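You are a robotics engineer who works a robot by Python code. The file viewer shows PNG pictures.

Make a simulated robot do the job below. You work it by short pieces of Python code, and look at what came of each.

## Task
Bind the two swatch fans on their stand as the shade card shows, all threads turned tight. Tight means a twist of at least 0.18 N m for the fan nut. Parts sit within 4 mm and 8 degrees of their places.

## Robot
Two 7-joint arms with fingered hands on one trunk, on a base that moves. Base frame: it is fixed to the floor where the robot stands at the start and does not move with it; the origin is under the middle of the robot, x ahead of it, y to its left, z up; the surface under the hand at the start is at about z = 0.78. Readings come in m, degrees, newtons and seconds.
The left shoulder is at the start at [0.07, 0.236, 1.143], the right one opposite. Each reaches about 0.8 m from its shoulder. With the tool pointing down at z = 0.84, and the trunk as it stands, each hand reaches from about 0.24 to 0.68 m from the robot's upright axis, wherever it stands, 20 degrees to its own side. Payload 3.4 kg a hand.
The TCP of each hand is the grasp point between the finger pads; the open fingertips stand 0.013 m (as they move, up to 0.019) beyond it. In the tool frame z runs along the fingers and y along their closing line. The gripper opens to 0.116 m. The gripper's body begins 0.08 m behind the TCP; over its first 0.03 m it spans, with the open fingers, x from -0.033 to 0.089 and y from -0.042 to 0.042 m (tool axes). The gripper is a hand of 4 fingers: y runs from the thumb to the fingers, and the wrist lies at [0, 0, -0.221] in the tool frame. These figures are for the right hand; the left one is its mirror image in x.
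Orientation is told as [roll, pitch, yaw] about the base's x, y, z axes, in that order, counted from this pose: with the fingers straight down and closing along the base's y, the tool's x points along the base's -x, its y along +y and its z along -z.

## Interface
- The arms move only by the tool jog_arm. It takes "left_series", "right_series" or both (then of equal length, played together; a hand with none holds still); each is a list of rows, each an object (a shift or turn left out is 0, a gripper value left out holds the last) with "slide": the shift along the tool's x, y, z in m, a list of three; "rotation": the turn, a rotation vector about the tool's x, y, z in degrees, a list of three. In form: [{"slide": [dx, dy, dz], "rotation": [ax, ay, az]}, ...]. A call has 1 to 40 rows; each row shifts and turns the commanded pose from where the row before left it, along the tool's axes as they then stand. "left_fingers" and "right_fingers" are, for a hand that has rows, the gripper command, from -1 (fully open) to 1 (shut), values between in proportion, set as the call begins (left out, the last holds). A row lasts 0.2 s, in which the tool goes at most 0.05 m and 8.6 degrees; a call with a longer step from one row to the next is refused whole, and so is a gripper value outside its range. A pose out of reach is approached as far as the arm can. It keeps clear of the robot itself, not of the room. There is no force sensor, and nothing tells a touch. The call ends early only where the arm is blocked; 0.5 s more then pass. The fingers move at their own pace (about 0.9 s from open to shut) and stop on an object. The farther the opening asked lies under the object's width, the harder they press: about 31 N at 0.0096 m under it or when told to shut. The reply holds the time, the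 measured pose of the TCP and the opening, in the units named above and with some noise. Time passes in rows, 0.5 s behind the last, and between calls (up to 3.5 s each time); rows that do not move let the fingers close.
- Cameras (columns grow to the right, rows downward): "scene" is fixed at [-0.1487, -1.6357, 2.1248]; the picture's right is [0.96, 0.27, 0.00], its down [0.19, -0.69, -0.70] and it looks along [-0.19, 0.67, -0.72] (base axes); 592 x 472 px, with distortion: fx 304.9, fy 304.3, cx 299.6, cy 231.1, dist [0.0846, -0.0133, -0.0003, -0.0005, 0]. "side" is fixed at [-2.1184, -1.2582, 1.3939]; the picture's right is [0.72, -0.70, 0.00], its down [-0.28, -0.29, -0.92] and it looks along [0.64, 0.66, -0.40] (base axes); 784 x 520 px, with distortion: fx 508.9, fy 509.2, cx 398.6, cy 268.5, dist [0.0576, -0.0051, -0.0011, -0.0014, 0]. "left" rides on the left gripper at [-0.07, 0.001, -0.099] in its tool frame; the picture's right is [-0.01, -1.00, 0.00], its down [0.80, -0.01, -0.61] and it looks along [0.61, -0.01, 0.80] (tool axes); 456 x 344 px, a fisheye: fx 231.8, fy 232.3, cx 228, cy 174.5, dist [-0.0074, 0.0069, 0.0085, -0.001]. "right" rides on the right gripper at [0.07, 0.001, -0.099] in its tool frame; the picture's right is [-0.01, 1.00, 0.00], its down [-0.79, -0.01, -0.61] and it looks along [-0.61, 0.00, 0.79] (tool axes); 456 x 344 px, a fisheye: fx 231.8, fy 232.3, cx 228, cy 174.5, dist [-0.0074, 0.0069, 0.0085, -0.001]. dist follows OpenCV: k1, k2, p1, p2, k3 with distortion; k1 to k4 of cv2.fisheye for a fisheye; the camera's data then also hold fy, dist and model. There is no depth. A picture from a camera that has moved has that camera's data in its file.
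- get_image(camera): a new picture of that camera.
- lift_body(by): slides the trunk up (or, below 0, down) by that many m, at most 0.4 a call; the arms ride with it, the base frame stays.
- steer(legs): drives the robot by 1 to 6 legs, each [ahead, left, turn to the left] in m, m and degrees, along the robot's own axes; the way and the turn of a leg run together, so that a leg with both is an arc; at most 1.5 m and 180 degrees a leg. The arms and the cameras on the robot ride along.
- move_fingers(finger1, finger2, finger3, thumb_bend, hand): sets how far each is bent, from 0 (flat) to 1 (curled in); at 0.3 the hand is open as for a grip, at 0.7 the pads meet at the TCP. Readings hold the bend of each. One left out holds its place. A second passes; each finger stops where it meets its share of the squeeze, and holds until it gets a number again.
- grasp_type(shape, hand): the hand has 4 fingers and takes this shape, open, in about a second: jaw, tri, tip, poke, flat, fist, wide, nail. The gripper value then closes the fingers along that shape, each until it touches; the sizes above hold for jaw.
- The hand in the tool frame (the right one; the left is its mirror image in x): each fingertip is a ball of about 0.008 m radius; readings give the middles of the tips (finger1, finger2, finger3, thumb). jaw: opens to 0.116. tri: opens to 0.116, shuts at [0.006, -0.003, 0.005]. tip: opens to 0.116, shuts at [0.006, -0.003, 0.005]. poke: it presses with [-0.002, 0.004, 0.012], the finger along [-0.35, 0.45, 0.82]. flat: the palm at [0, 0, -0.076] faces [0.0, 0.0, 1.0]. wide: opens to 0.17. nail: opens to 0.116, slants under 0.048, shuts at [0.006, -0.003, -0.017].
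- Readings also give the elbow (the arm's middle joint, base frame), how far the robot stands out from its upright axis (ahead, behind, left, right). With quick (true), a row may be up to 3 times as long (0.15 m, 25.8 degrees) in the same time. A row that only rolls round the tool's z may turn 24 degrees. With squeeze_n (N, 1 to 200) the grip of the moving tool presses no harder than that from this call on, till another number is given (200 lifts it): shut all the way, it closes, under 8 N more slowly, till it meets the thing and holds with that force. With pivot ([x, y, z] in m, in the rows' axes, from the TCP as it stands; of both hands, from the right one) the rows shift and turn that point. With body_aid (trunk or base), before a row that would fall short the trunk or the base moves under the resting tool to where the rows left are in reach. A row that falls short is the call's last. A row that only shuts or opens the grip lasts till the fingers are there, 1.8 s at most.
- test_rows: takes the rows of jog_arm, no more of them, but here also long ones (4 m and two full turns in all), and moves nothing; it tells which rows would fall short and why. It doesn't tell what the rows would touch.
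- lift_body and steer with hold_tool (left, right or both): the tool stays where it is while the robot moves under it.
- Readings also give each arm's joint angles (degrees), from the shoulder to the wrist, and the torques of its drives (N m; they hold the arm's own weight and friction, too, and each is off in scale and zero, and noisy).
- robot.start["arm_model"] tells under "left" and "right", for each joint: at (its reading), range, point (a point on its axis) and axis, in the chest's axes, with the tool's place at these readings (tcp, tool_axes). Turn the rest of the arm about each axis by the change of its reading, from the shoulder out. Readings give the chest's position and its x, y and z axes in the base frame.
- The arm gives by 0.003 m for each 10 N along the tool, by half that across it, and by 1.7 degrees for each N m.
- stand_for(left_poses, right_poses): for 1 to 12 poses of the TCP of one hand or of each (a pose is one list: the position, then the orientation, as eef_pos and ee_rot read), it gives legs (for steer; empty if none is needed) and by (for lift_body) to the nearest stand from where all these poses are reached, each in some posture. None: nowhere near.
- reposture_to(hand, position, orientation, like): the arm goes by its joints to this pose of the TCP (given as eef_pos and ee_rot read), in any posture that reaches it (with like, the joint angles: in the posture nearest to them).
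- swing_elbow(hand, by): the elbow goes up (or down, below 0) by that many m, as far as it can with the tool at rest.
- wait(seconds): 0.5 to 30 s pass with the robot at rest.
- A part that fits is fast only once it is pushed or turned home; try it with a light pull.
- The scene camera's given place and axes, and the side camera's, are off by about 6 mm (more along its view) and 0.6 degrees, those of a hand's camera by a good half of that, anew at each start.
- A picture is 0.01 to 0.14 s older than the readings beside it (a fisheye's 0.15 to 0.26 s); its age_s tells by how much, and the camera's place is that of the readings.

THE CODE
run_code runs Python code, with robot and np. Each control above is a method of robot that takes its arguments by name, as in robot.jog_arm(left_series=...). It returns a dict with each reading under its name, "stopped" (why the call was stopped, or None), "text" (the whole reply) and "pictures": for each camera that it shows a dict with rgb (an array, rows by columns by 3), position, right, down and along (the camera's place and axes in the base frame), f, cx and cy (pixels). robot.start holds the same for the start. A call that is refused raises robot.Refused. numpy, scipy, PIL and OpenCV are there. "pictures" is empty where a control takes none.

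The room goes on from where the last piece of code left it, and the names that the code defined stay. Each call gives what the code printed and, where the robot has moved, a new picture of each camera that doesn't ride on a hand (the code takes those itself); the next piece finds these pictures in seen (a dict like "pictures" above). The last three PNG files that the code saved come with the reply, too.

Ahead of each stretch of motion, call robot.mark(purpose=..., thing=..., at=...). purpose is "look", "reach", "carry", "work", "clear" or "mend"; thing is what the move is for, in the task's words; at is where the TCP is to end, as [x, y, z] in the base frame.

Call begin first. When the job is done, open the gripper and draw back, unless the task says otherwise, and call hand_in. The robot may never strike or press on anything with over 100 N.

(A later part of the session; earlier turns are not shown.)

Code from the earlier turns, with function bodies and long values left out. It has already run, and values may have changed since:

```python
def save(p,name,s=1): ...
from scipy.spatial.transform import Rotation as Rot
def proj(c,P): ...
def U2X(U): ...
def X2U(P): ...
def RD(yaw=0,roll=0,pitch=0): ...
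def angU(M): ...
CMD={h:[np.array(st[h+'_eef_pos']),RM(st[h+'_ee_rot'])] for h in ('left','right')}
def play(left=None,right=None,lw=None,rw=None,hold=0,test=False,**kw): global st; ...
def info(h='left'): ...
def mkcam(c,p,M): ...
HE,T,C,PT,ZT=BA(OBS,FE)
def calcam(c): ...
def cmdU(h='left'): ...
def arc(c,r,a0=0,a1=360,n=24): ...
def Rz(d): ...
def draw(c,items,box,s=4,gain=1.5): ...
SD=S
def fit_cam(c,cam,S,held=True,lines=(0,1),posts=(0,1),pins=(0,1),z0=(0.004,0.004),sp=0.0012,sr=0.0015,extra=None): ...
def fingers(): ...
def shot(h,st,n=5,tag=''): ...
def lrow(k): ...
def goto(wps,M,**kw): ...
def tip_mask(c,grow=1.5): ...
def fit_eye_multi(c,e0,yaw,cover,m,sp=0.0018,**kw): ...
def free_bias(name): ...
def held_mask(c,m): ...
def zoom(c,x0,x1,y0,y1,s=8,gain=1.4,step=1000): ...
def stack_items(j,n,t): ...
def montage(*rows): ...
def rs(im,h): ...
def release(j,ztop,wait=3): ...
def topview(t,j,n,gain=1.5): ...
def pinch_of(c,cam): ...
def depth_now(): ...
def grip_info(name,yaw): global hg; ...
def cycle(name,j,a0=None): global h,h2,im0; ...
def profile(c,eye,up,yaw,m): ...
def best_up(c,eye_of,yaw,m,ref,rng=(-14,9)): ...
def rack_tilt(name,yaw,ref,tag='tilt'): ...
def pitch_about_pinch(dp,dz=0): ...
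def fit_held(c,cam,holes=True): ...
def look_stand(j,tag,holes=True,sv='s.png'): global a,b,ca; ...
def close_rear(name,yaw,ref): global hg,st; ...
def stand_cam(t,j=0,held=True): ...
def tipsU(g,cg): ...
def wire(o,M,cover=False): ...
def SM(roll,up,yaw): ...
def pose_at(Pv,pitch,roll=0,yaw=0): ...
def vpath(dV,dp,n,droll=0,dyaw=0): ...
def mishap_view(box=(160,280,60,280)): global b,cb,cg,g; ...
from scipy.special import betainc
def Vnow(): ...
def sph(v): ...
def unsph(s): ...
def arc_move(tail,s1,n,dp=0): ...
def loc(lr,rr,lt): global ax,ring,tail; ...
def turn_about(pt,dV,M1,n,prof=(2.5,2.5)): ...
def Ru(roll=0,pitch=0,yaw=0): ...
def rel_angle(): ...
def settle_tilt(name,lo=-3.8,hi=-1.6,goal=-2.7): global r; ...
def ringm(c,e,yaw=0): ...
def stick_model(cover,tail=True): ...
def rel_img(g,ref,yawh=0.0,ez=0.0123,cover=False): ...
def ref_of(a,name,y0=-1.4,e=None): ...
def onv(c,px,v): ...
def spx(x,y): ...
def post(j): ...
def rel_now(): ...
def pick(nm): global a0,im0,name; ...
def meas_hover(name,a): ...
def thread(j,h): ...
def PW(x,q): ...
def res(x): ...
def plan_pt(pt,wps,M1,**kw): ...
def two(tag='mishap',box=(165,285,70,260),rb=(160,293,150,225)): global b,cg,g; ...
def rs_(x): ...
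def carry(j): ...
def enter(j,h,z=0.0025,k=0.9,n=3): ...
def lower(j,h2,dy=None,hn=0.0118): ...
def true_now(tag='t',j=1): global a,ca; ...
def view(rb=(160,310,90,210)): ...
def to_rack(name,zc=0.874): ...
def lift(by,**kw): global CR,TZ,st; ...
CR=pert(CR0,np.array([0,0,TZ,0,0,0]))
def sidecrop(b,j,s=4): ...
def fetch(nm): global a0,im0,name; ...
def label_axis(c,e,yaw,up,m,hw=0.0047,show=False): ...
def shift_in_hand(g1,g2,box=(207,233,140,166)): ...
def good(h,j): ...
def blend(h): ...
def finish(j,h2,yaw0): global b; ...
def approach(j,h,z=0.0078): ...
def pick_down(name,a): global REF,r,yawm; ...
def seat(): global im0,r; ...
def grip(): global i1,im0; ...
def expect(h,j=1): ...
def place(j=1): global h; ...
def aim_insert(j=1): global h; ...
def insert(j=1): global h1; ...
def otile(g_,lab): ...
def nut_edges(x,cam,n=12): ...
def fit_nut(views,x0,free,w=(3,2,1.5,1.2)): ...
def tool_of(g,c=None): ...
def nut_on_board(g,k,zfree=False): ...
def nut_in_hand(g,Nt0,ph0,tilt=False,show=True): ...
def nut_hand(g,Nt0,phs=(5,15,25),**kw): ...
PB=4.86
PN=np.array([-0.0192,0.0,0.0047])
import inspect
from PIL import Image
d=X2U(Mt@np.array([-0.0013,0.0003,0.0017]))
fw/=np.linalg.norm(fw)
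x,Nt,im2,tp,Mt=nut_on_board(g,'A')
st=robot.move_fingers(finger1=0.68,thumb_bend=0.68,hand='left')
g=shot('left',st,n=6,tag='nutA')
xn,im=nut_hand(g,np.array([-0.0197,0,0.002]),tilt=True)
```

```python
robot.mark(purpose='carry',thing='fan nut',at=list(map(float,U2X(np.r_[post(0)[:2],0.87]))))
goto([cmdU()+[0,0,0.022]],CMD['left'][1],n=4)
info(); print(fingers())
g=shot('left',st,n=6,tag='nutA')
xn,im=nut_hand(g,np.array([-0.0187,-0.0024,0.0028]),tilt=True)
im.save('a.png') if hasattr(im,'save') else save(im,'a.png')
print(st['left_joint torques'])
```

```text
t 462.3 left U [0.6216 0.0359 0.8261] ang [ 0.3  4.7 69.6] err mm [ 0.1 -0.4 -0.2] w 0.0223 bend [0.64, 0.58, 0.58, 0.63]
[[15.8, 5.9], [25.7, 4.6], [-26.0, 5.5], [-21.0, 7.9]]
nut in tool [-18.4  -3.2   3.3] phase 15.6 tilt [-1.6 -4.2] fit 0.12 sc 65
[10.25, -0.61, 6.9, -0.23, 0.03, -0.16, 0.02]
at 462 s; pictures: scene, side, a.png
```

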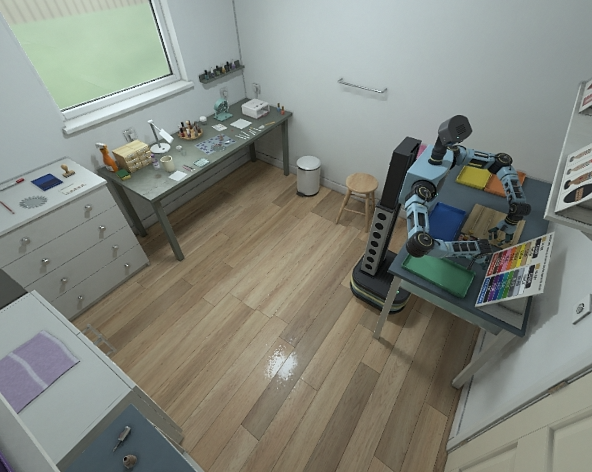

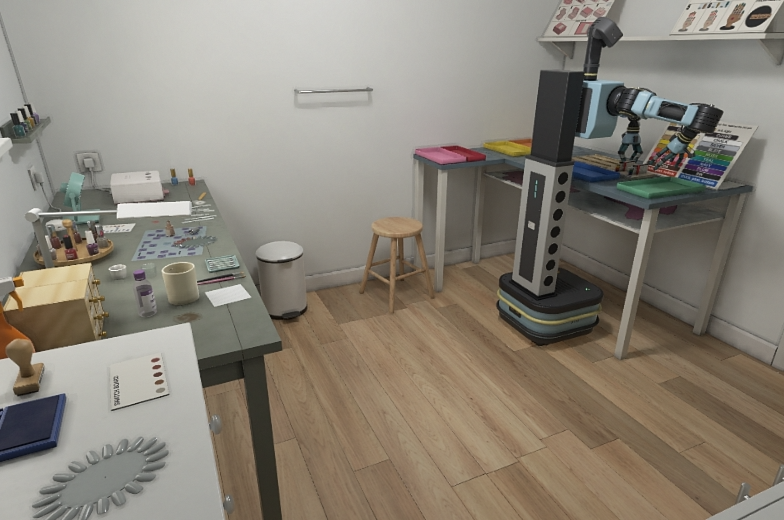

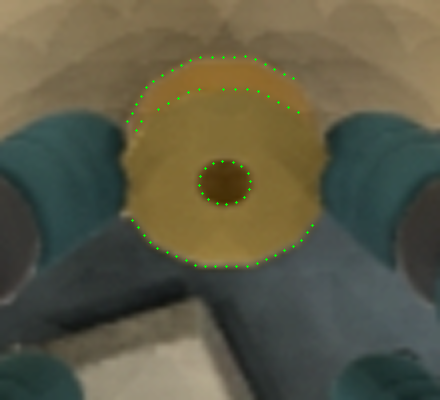

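```python
NT=np.array([-0.0185,-0.003,0.003])
YS=172
M1=RD(YS,0,PB)
n0=X2U(CMD['left'][0]+CMD['left'][1]@NT); print(n0,post(0))
tg=post(0)+[0.002,0,0.013+0.011]
pl=plan_pt(NT,[n0+[-0.003,-0.005,0.056],tg],M1,rnd=0.03,rspan=(0.12,1),rv=8.0)
print(len(pl))
r=play(pl,test=True); print(r['text'])
# continue test: full clockwise turn
def spin(pt,M,ang,dz,n,start=None,prof='lin'):
    p=CMD['left'][0] if start is None else start
    o=p+M@pt; out=[]
    if prof=='lin':
        w=np.ones(n); 
        if n>=5: w[[0,-1]]=0.4; w[[1,-2]]=0.8
        f=np.cumsum(w)/w.sum()
    else: f=betainc(2,2,np.arange(1,n+1)/n)
    for x_ in f:
        M2=Rz(ang*x_)@M; out.append((o+[0,0,dz*x_]-M2@pt,M2))
    return out
print(Rz(90).round(2))
pl2=spin(NT,pl[-1][1],-310,-0.012,8,start=pl[-1][0])
r=play(pl+pl2,test=True); print(r['text'])
```

```text
[0.6307 0.0523 0.8218] [ 0.5792 -0.0313  0.851 ]
28
every row is in reach
left fingertips at the last pose, as now bent (base frame): [[0.529, -0.241, 0.871], [0.558, -0.267, 0.875], [0.582, -0.221, 0.875], [0.546, -0.208, 0.87]]
[[ 0. -1.  0.]
 [ 1.  0.  0.]
 [ 0.  0.  1.]]
every row is in reach
left fingertips at the last pose, as now bent (base frame): [[0.545, -0.242, 0.859], [0.583, -0.237, 0.863], [0.563, -0.189, 0.863], [0.531, -0.208, 0.858]]
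at 462 s; pictures: scene, side
```

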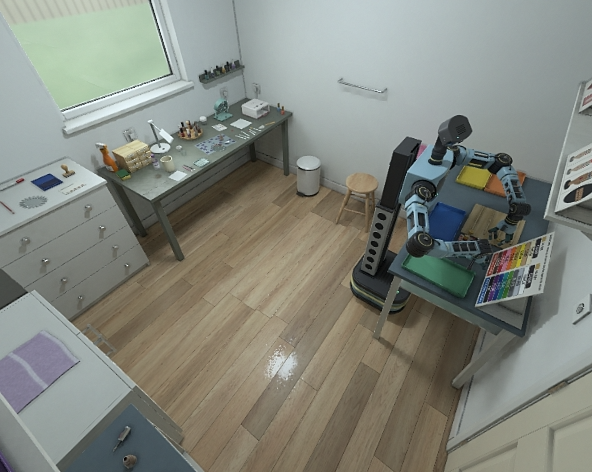

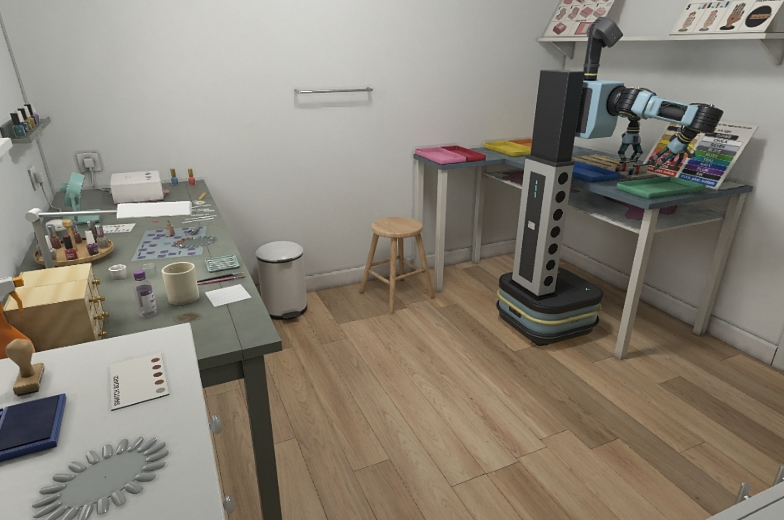

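```python
pl=plan_pt(NT,[n0+[-0.003,-0.005,0.056],tg],M1,rnd=0.03,rspan=(0.12,1),rv=12.0)
print(len(pl))
play(pl,quick=True)
info(); print(fingers()); print(st['left_joint angles'],st['left_joint torques'])
g=shot('left',st,n=6,tag='nutA'); b=shot('right',st,n=6,tag='nutAs')
xn,im=nut_hand(g,NT,tilt=True)
Image.fromarray(np.clip(g['rgb'].astype(float)*1.3,0,255).astype(np.uint8)).resize((912,688),Image.BICUBIC).save('a.png')
Image.fromarray(np.clip(b['rgb'].astype(float)*1.3,0,255).astype(np.uint8)[::-1]).resize((912,688),Image.BICUBIC).save('b.png')
```

```text
19
t 466.4 left U [ 0.5994 -0.0366  0.8785] ang [ -0.2   4.6 171.6] err mm [ 0.6  0.2 -1.1] w 0.0223 bend [0.64, 0.58, 0.58, 0.63]
[[15.8, 5.9], [25.7, 4.6], [-26.0, 5.5], [-21.0, 7.9]]
[91.5, 19.7, -101.1, 93.5, -93.9, 77.5, 156.2] [8.97, -1.03, 7.27, -1.15, -0.08, -0.16, 0.08]
nut in tool [-18.5  -3.1   3.5] phase 15.8 tilt [-0.5 -3.1] fit 0.11 sc 59
at 466 s; pictures: scene, side, a.png, b.png
```

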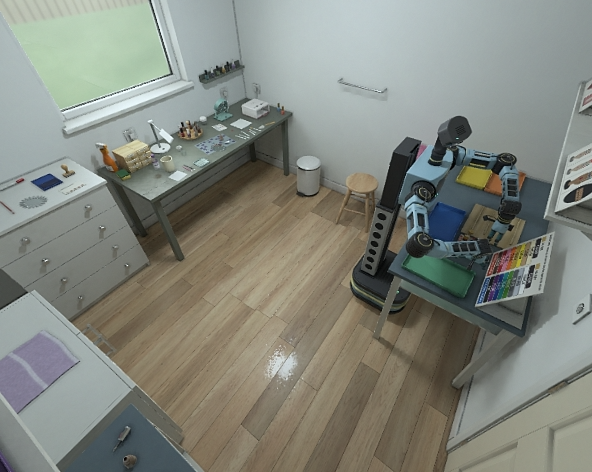

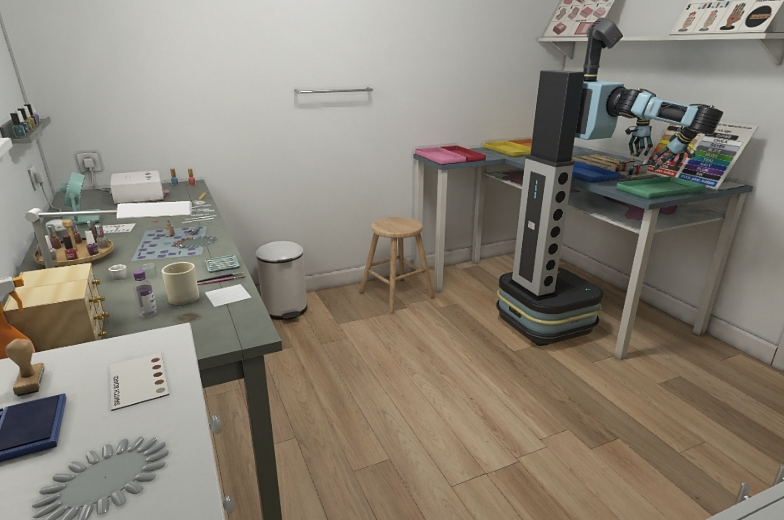

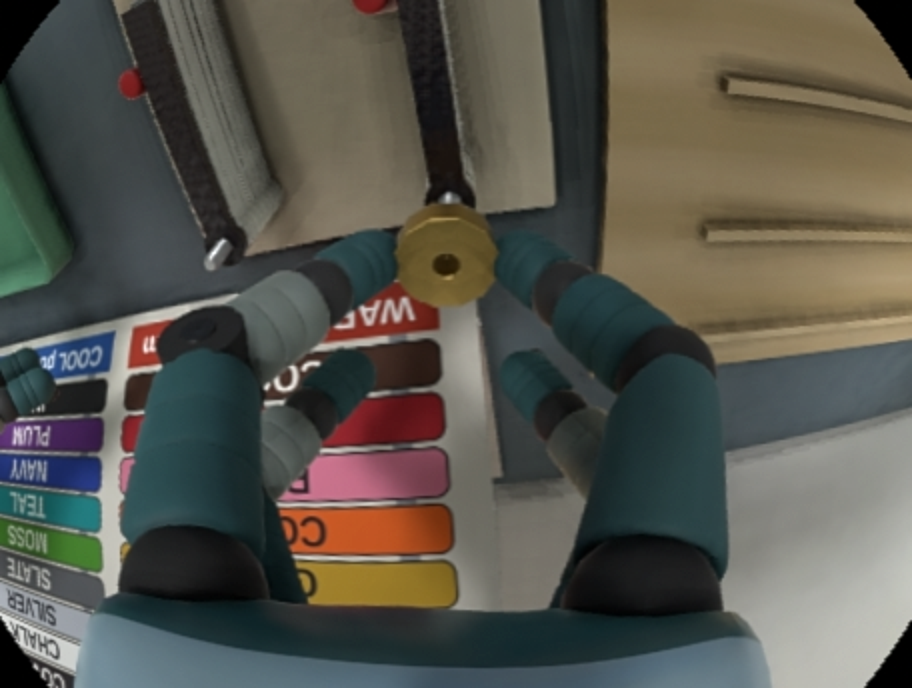

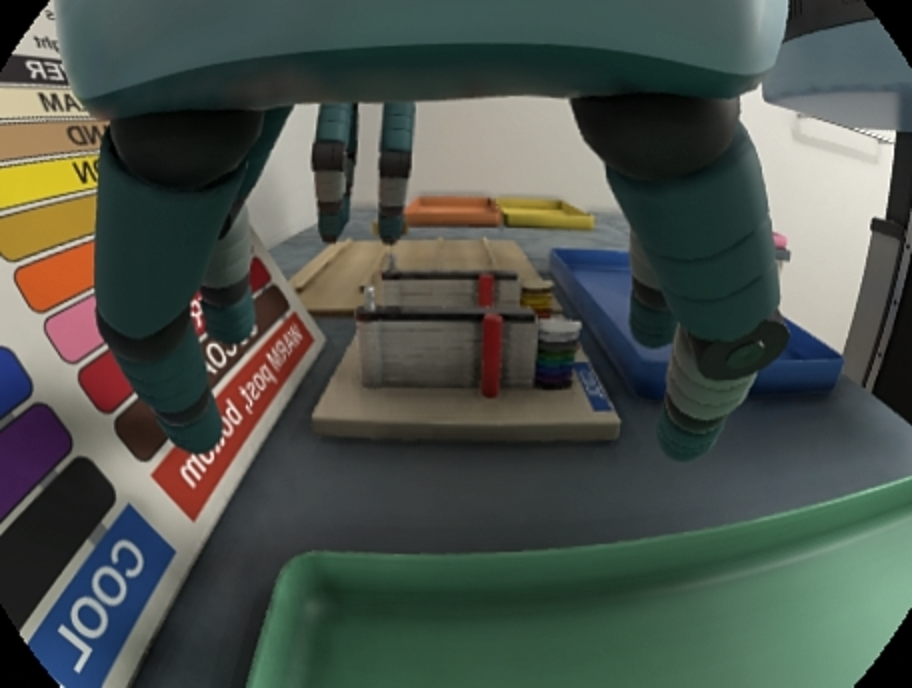

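```python
print(SD)
import cv2
def nut_mask(g,cam):
    k=mkcam(g,HE['left'][0],HE['left'][1]); an=np.radians(np.arange(0,360,15)); P=np.vstack([np.c_[0.0145*np.cos(an),0.0145*np.sin(an),np.full(len(an),dz)] for dz in (0,0.0095)])
    P=P@Rot.from_euler('y',-PB,degrees=True).as_matrix().T+NT
    m=np.zeros(g['rgb'].shape[:2],np.uint8); cv2.fillConvexPoly(m,cv2.convexHull(proj(k,P).astype(np.int32)),1); return m
def nut_cam(g,j):
    c0=calcam(g); z0=(0.044,0.044)
    return fit_cam(g,c0,SD,posts=(1-j,),lines=(),z0=z0,held=False,extra=nut_mask(g,c0),sp=0.002,sr=0.003)
k,xk,med,(pe0,q0)=nut_cam(g,0)
print(xk*1e3,med)
pt,Mt=tool_of(g,k); nU=X2U(pt+Mt@xn[:3]); print('nut-post',(nU-post(0))*1e3,'true-cmd',(X2U(pt)-cmdU())*1e3, angU(Mt))
P0=post(0); PP=np.vstack([arc(P0-[0,0,dz],0.0027,n=16)[:,:3] for dz in (0.0139,)])
im=draw(g,[(pe0,(255,0,0)),(q0,(0,255,0)),(proj(k,U2X(PP)),(0,255,255))],(20,320,0,170),3,1.5); save(im,'a.png')
q=proj(k,U2X(P0-[0,0,0.012])).astype(int)
im2=draw(g,[(proj(k,U2X(PP)),(0,255,255))],(q[0]-25,q[0]+25,q[1]-20,q[1]+20),10,1.8)
qs=proj(CR,U2X(P0)).astype(int)
im3=draw(b,[(proj(CR,U2X(np.array([P0,nU,nU-[0,0,0.013]]))),(255,0,0))],(qs[0]-25,qs[0]+25,qs[1]-10,qs[1]+30),10,1.5)[::-1]
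save(np.hstack([im2,im3]),'b.png')
```

```text
{'u': np.float64(0.5792111699914145), 'v': np.float64(-0.03129526261155564), 'z': np.float64(0.7921041579425291), 'yaw': np.float64(0.5149540333771115), 'sp': np.float64(0.08040503089196394), 'lw': 0.0055, 'll': np.float64(0.112226746967962), 'yl': np.float64(0.040304221350728274), 'yr': np.float64(0.0400025344218953), 'xb': np.float64(0.13209121826224887), 'px': np.float64(0.06506166327282503), 'py': np.float64(0.010951452181653188), 'ph': np.float64(0.04537827736152297), 'pr': 0.004, 'H': np.float64(0.05894049495924831), 'xf': np.float64(0.027434074976474696)}
[ -2.901    1.6986   2.2787 -12.9131   3.3133  -6.6496] 0.21923788884030626
nut-post [-0.4609  0.7101 24.0467] true-cmd [-2.5709  0.4619  0.5186] [  0.5202   4.8304 171.3178]
at 466 s; pictures: a.png, b.png
```

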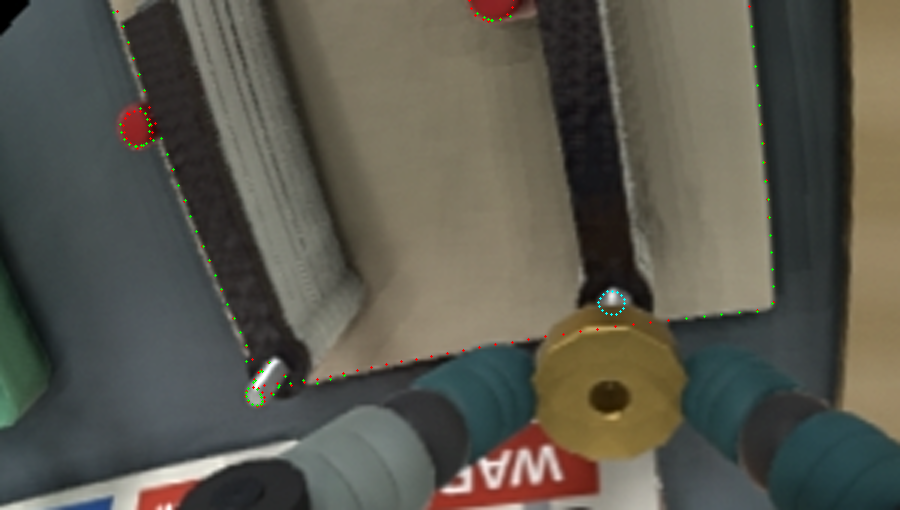

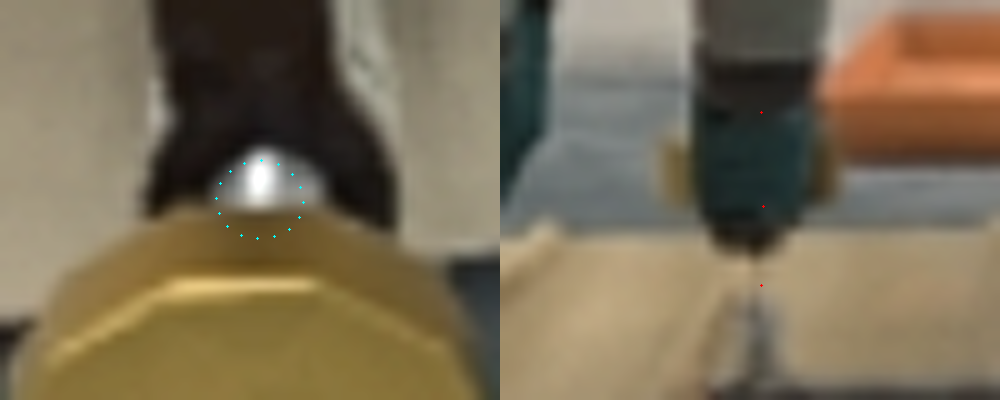

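```python
def nut_state(j,show=True,tilt=True,Nt0=None):
    global g,b,xn,k,nU,pt,Mt
    g=shot('left',st,n=6,tag='nut'); b=shot('right',st,n=6,tag='nuts')
    xn,im=nut_hand(g,NT if Nt0 is None else Nt0,tilt=tilt)
    k,xk,med,(pe0,q0)=nut_cam(g,j); pt,Mt=tool_of(g,k); nU=X2U(pt+Mt@xn[:3])
    print('t',st['t'],'nut-post',((nU-post(j))*1e3).round(1),'true-cmd',((X2U(pt)-cmdU())*1e3).round(1),'ang',angU(Mt).round(1),'fit %.2f'%med,'torq',st['left_joint torques'])
    if show:
        qs=proj(CR,U2X(post(j))).astype(int); w=25 if j==0 else 40
        im3=zoom(b,qs[0]-w,qs[0]+w,qs[1]-int(w*0.7),qs[1]+int(w*0.9),250//w,1.5)[::-1]
        H=max(im.shape[0],im3.shape[0]); pad=lambda a:np.pad(a,((0,H-a.shape[0]),(0,0),(0,0)))
        save(np.hstack([pad(im),pad(im3)]),'a.png')
lift(-0.008)
nut_state(0)
```

```text
nut in tool [-18.3  -3.1   4. ] phase 16.0 tilt [-0.3 -2.7] fit 0.10 sc 65
t 467.1 nut-post [-0.9 -0.2 16.6] true-cmd [-3.3 -0.3  1.5] ang [ -0.5   4.6 171.8] fit 0.20 torq [10.16, -0.93, 6.93, -1.15, 0.01, -0.16, 0.05]
at 467 s; pictures: scene, side, a.png
```

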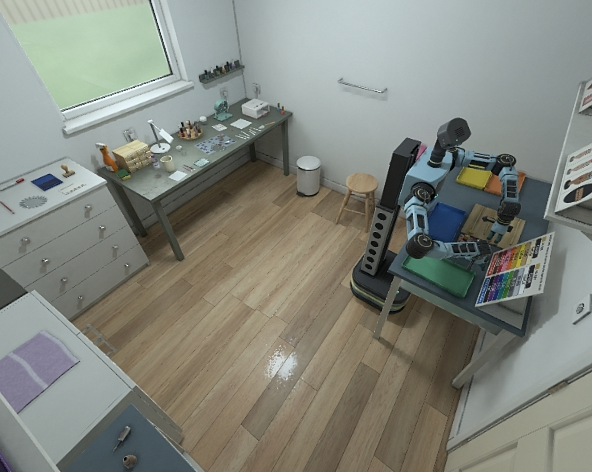

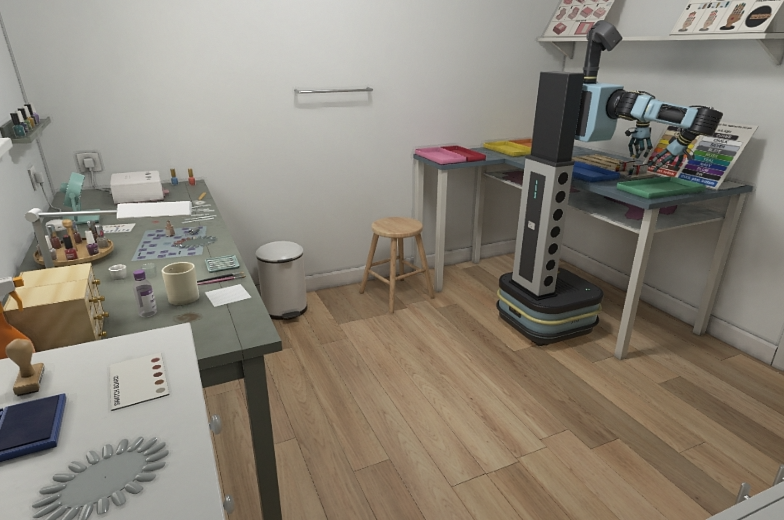

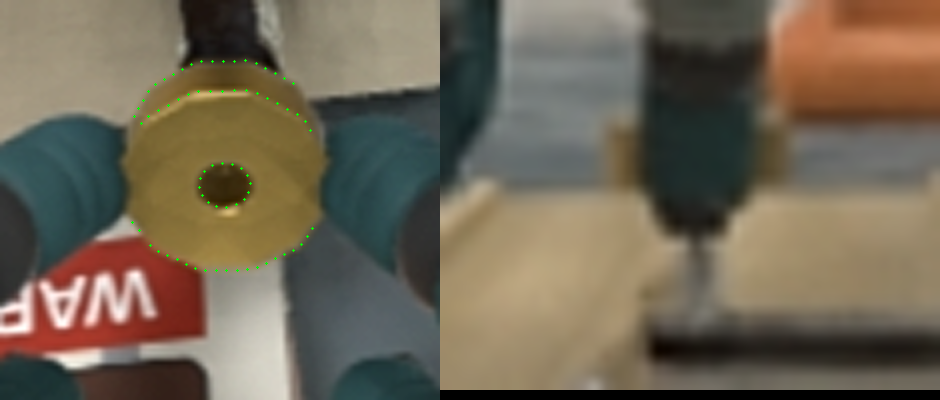

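```python
lift(-0.0055)
nut_state(0)
print(fingers()); info()
```

```text
nut in tool [-18.2  -3.1   4.1] phase 16.2 tilt [-0.5 -2.5] fit 0.11 sc 62
t 468.1 nut-post [-0.5 -2.  10. ] true-cmd [-2.8 -2.2  0.1] ang [ -1.7   3.9 171.8] fit 0.29 torq [9.07, -1.32, 7.44, -0.76, 0.0, -0.36, 0.08]
[[13.6, 5.8], [25.7, 4.6], [-26.0, 5.5], [-20.6, 5.7]]
t 468.1 left U [ 0.5984 -0.0364  0.865 ] ang [ -0.2   4.6 171.6] err mm [-0.4  0.4 -1.1] w 0.0193 bend [0.66, 0.58, 0.58, 0.64]
at 468 s; pictures: scene, side, a.png
```

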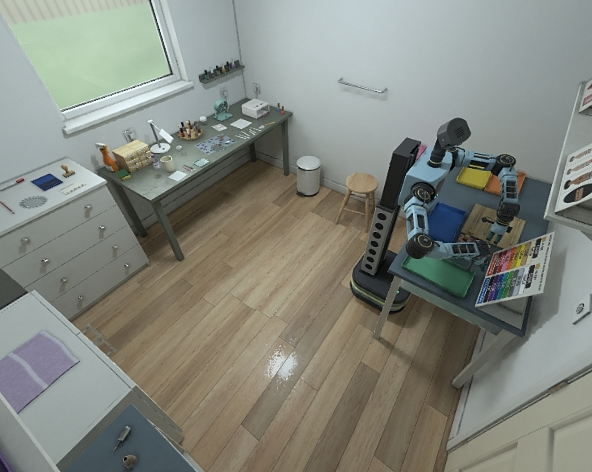

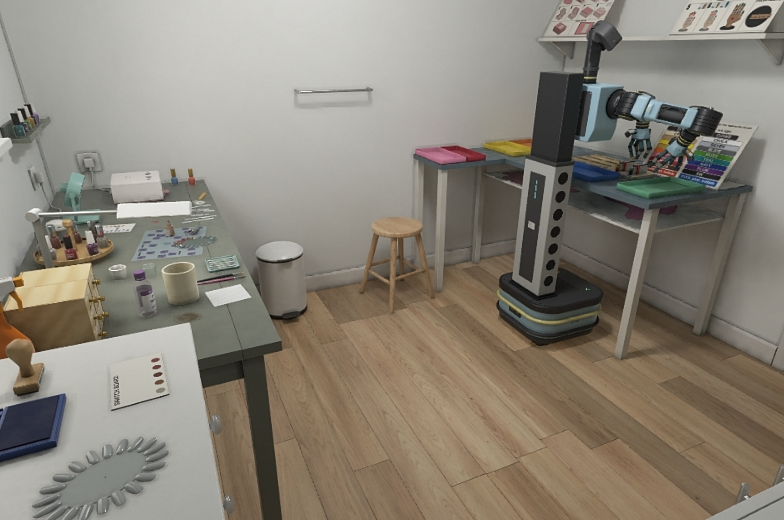

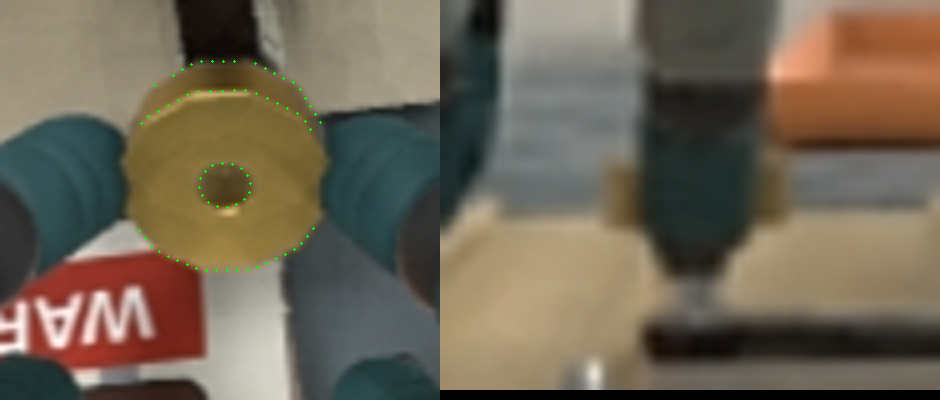

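```python
NT=np.array([-0.0183,-0.003,0.004])
robot.mark(purpose='work',thing='fan nut',at=list(map(float,U2X(post(0)+[0,0,0.008]))))
pl=spin(NT,CMD['left'][1],-82,-0.002,7)
play(pl,quick=True)
nut_state(0); print(fingers()); info()
```

```text
nut in tool [-19.   -3.4   9.2] phase 3.9 tilt [-0.3 -4.2] fit 0.13 sc 53
t 470.0 nut-post [-0.4 -0.4  2.7] true-cmd [-3.1 -0.6  0.5] ang [-0.3  5.2 90.3] fit 0.22 torq [8.01, -0.51, 6.39, -0.74, -0.14, -0.6, -0.02]
[[13.1, 4.5], [25.7, 4.6], [-26.0, 5.5], [-21.1, 6.8]]
t 470.0 left U [ 0.5774 -0.05    0.8643] ang [-0.2  4.4 89.7] err mm [-1.1 -0.8  0.2] w 0.0183 bend [0.67, 0.58, 0.58, 0.64]
at 470 s; pictures: scene, side, a.png
```

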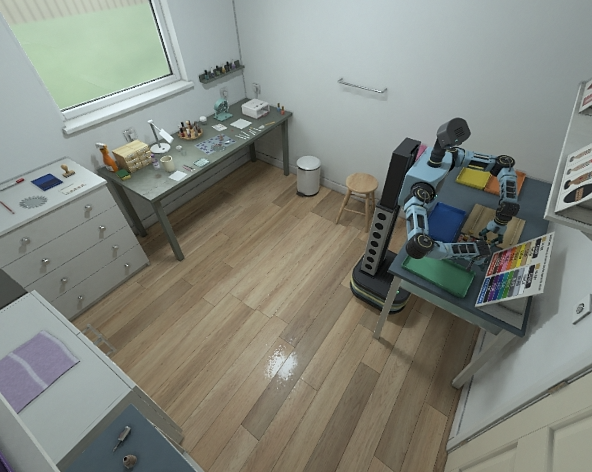

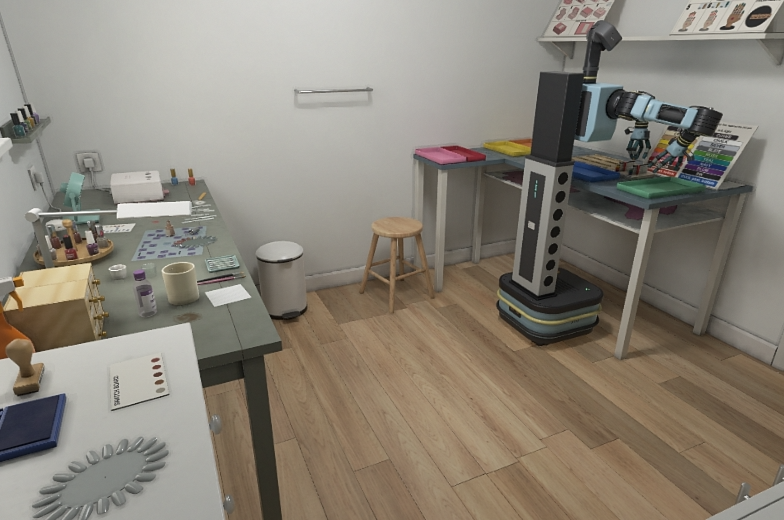

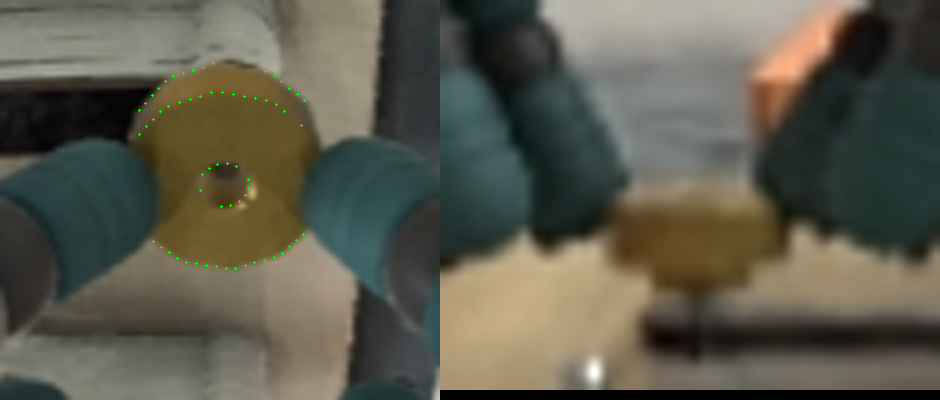

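```python
PC=np.array([-0.0192,0,0.0053]); TC=np.array([-0.003,-0.0002,0.0003])
def yawnow():
    return angU(CMD['left'][1])[2]
def swing(j,dyaw,z,rate=20,pt=PC,first=0,dxy=(0,0)):
    "turn about the post by dyaw, while the pinch point goes to the axis at height z"
    p,M=CMD['left']; o=p+M@pt; o1=U2X(np.r_[post(j)[:2]+np.array(dxy),z]-TC)
    n=max(2,int(np.ceil(abs(dyaw)/rate+1.6))); w=np.ones(n)
    if n>=5: w[[0,-1]]=0.4; w[[1,-2]]=0.8
    elif n>=3: w[[0,-1]]=0.6
    f=np.cumsum(w)/w.sum(); out=[(p.copy(),M.copy())]*first
    for x_ in f:
        M2=Rz(dyaw*x_)@M; out.append((o+(o1-o)*x_-M2@pt,M2))
    return out
print(yawnow(),X2U(CMD['left'][0]+CMD['left'][1]@PC)+TC)
robot.mark(purpose='work',thing='fan nut',at=list(map(float,U2X(np.r_[post(0)[:2],0.8505]))))
play(swing(0,82,0.8505,rate=16,first=1),lw=0.040,quick=True,squeeze_n=24)
info(); print(fingers())
nut_state(0,Nt0=np.array([-0.019,0,0.0021]))
```

```text
90.00000000000006 [ 0.5755 -0.0307  0.8575]
t 472.8 left U [ 0.6018 -0.0347  0.8561] ang [ -0.1   4.6 171.8] err mm [ 1.1 -1.  -1. ] w 0.0386 bend [0.56, 0.56, 0.56, 0.57]
[[28.6, 4.4], [29.2, 5.3], [-29.0, 4.5], [-28.3, 5.7]]
nut in tool [-19.4  -1.2   0.1] phase 13.1 tilt [ 0.5 -3.2] fit 0.16 sc 68
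t 472.8 nut-post [ 5.4 -3.7  3. ] true-cmd [ 2.8 -5.3 -3. ] ang [ -3.    0.3 171.6] fit 0.33 torq [9.16, -0.95, 7.26, -1.11, -0.14, -0.14, 0.08]
at 473 s; pictures: scene, side, a.png
```

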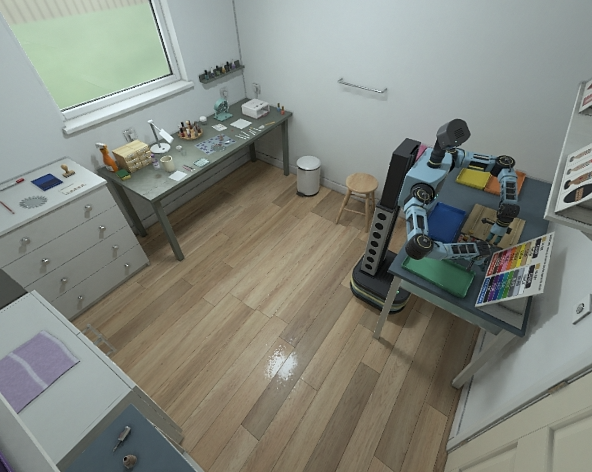

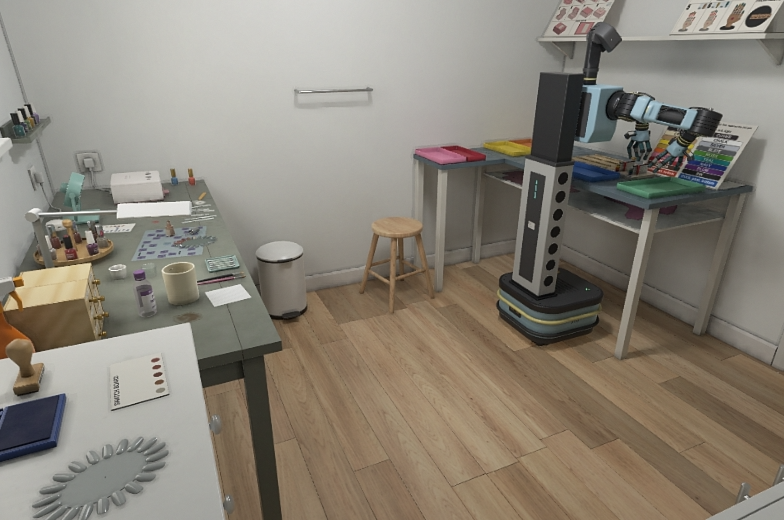

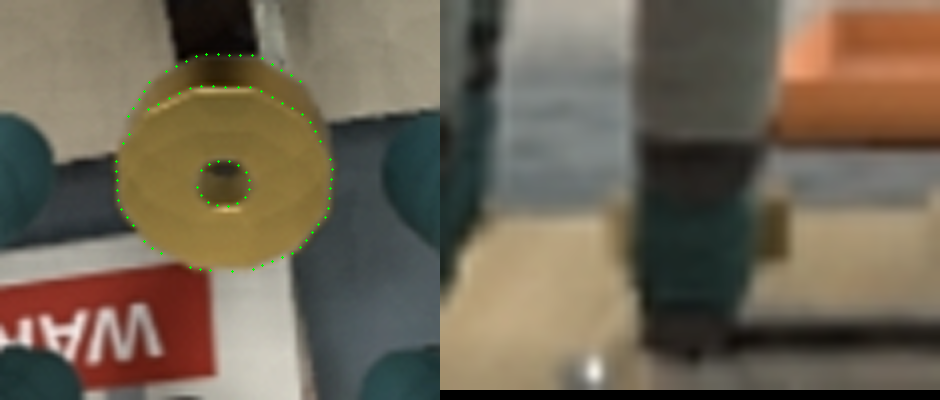

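```python
pl=swing(0,-165,0.8502,rate=18,first=1)
play(pl,lw=0.012,quick=True,squeeze_n=24)
info(); print(fingers())
NT=np.array([-0.019,0,0.001])
nut_state(0)
```

```text
t 476.2 left U [ 0.5601 -0.0345  0.8547] ang [0.2 5.2 7.3] err mm [-3.6 -1.2 -2.1] w 0.0189 bend [0.64, 0.72, 0.73, 0.63]
[[16.5, 4.8], [6.3, -0.1], [-3.9, -0.7], [-16.4, 2.9]]
nut in tool [-10.1   1.6  18.8] phase 13.6 tilt [-3.6 -3.5] fit 0.17 sc 41
t 476.2 nut-post [-13.9  -1.1 -14.4] true-cmd [-6.3 -2.  -0.6] ang [0.4 5.2 8.9] fit 0.15 torq [12.39, 0.88, 8.75, -2.9, -2.66, -0.99, -0.03]
at 476 s; pictures: scene, side, a.png
```

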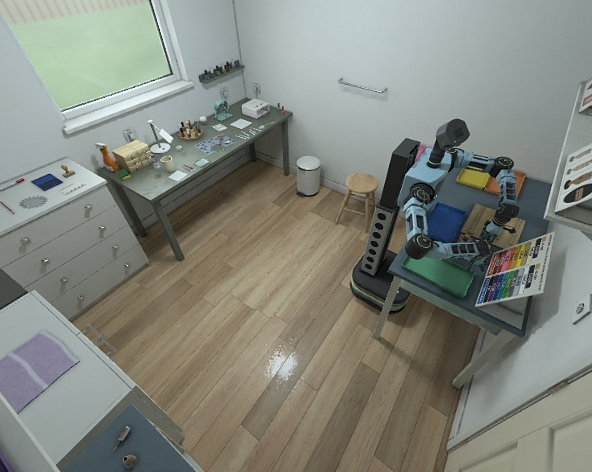

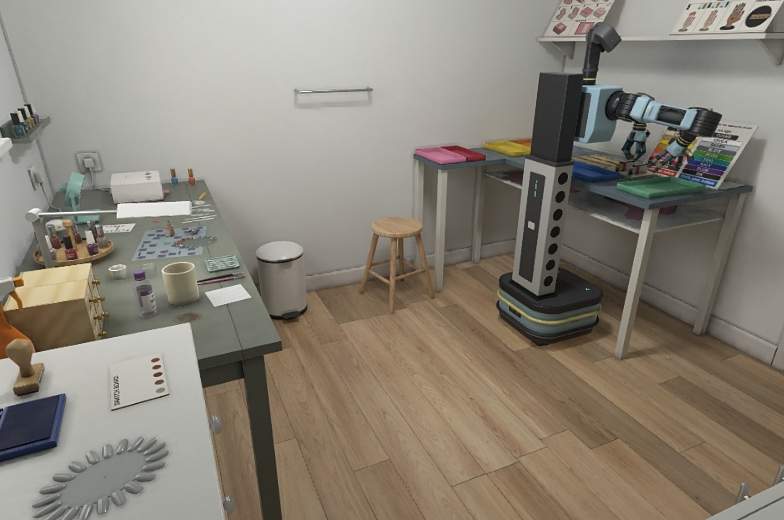

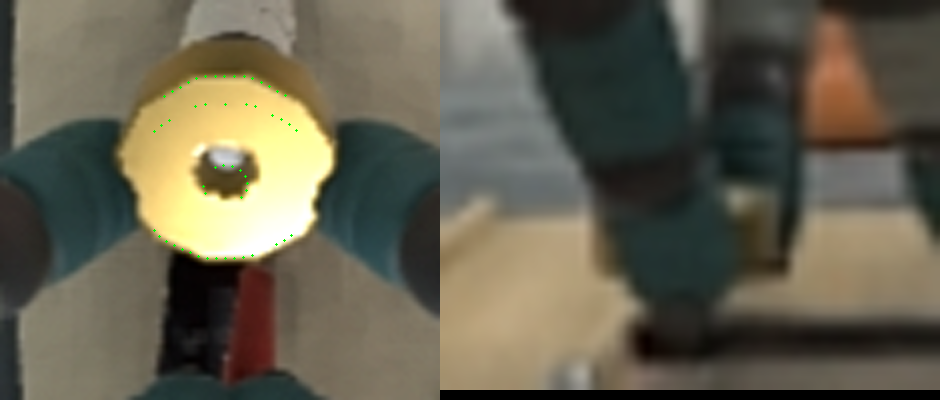

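```python
Image.fromarray(np.clip(g['rgb'].astype(float)*1.2,0,255).astype(np.uint8)).resize((912,688),Image.BICUBIC).save('a.png')
save(np.ascontiguousarray(zoom(b,140,320,110,260,6,1.4)[::-1]),'b.png')
print(st['left_fingertips'],st['left_joint angles'])
```

```text
[[-0.0187, 0.0165, 0.0048], [0.0193, 0.0063, -0.0001], [0.019, -0.0039, -0.0007], [-0.0187, -0.0164, 0.0029]] [89.2, 20.2, -100.1, 93.1, -86.1, 80.8, -10.4]
at 476 s; pictures: a.png, b.png
```

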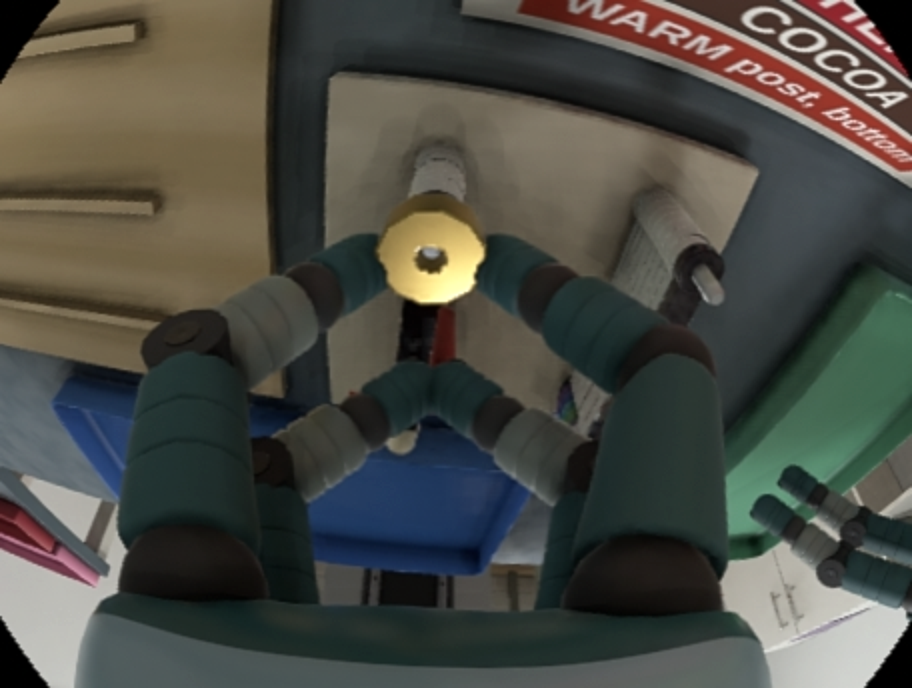

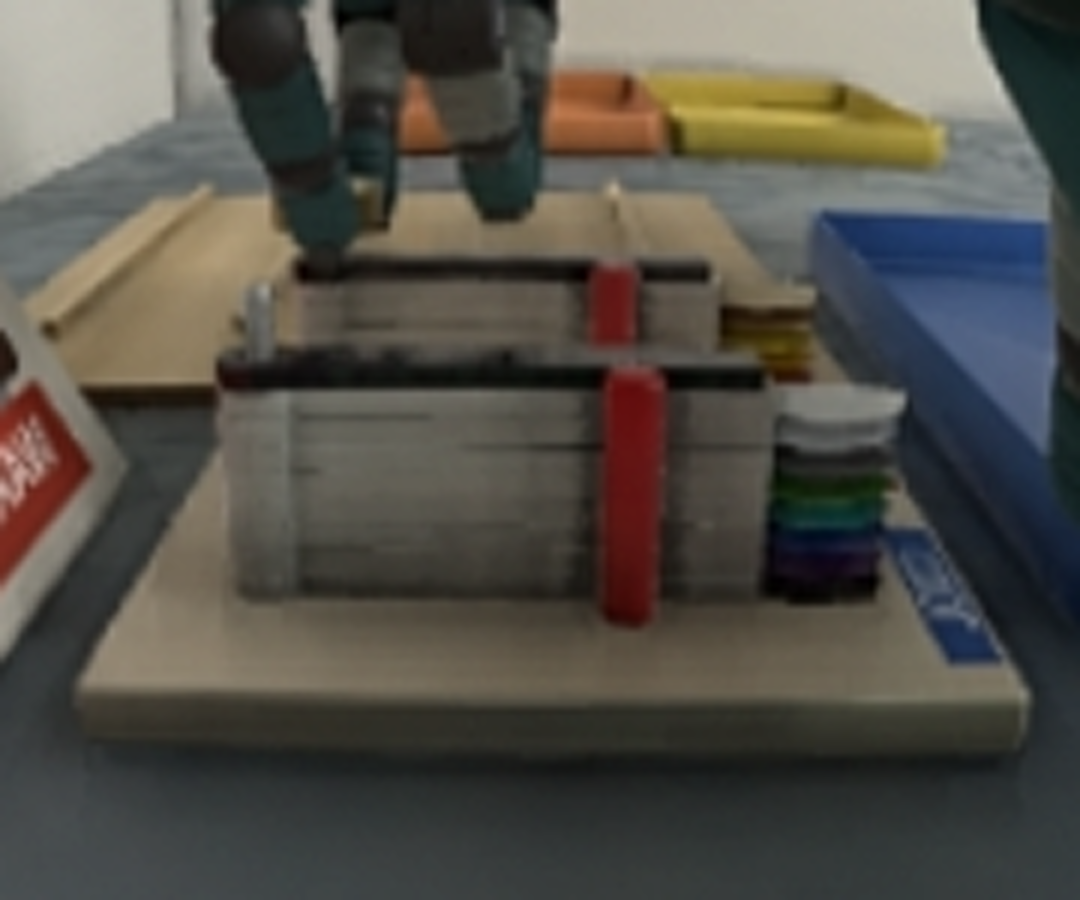

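```python
src_=inspect.getsource(nut_in_hand).replace('def nut_in_hand(g,Nt0,ph0,tilt=False,show=True)','def nut_in_hand2(g,Nt0,ph0,t0=(0,-4.5))').replace("x=np.r_[Nt0,ph0,0,0]; free=[0,1,2,3]+([4,5] if tilt else [])","x=np.r_[Nt0,ph0,t0]; free=[0,1,2,3,4,5]").replace("xx[4:6]/5","(xx[4:6]-t0)/8")
exec(src_)
def nut_hand2(g,Nt0,dxs=(-0.003,0,0.003),dys=(-0.002,0,0.002),ts=((0,-4.5),)):
    o=max((nut_in_hand2(g,np.array(Nt0)+[dx,dy,0],ph,np.array(t0,float)) for ph in (5,15,25) for dx in dxs for dy in dys for t0 in ts),key=lambda r:r[2])
    print('nut in tool',(o[0][:3]*1e3).round(1),'phase %.1f tilt'%(o[0][3]%30),o[0][4:].round(1),'fit %.2f sc %.0f'%o[1:3]); return o[0],o[3]
xn,im=nut_hand2(g,[-0.021,0,0.001],ts=((0,-4.5),(0,8),(0,-15)))
save(im,'a.png')
k,xk,med,(pe0,q0)=nut_cam(g,0); pt,Mt=tool_of(g,k); nU=X2U(pt+Mt@xn[:3]); print((nU-post(0))*1e3, (X2U(pt+Mt@PC)-post(0))*1e3)
ax=X2U(Mt@Rot.from_euler('xy',xn[4:6],degrees=True).as_matrix()@np.array([0,0,-1.])); print(ax)
save(draw(g,[(pe0,(255,0,0)),(q0,(0,255,0))],(140,400,20,240),3,1.3),'b.png')
```

```text
nut in tool [-10.    1.5  18.7] phase 12.9 tilt [-5.6 -5. ] fit 0.16 sc 41
[-13.9617  -1.1634 -14.3385] [-3.4683 -1.1478 -1.8232]
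[ 0.0195 -0.102   0.9946]
at 476 s; pictures: a.png, b.png
```

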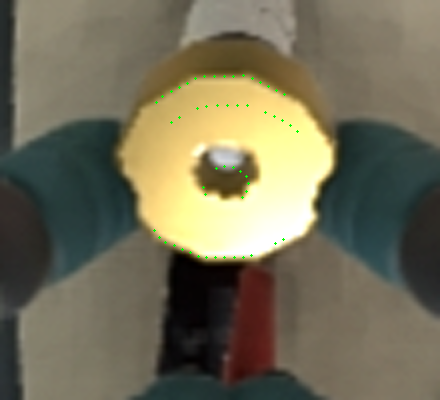

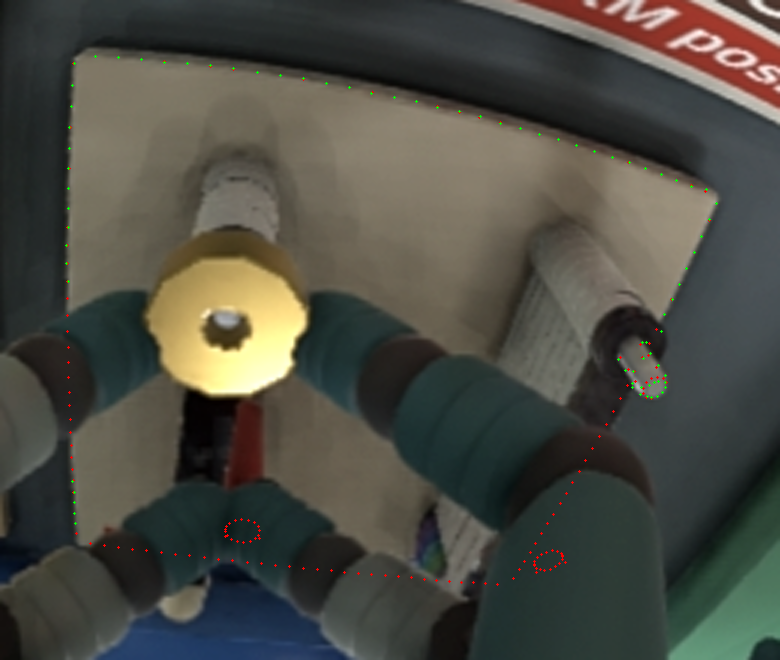

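```python
q0=proj(mkcam(g,HE['left'][0],HE['left'][1]),np.array([-0.019,0,0.001])).astype(int); print(q0)
g=shot('left',st,n=8,tag='nut'); b=shot('right',st,n=10,tag='nuts')
i1=zoom(g,q0[0]-40,q0[0]+40,q0[1]-42,q0[1]+38,8,1.0)
qs=proj(CR,U2X(post(0))).astype(int)
i2=zoom(b,qs[0]-20,qs[0]+20,qs[1]-18,qs[1]+22,16,1.7)[::-1]
save(np.hstack([i1,i2]),'a.png')
```

```text
[215 133]
at 476 s; pictures: a.png
```

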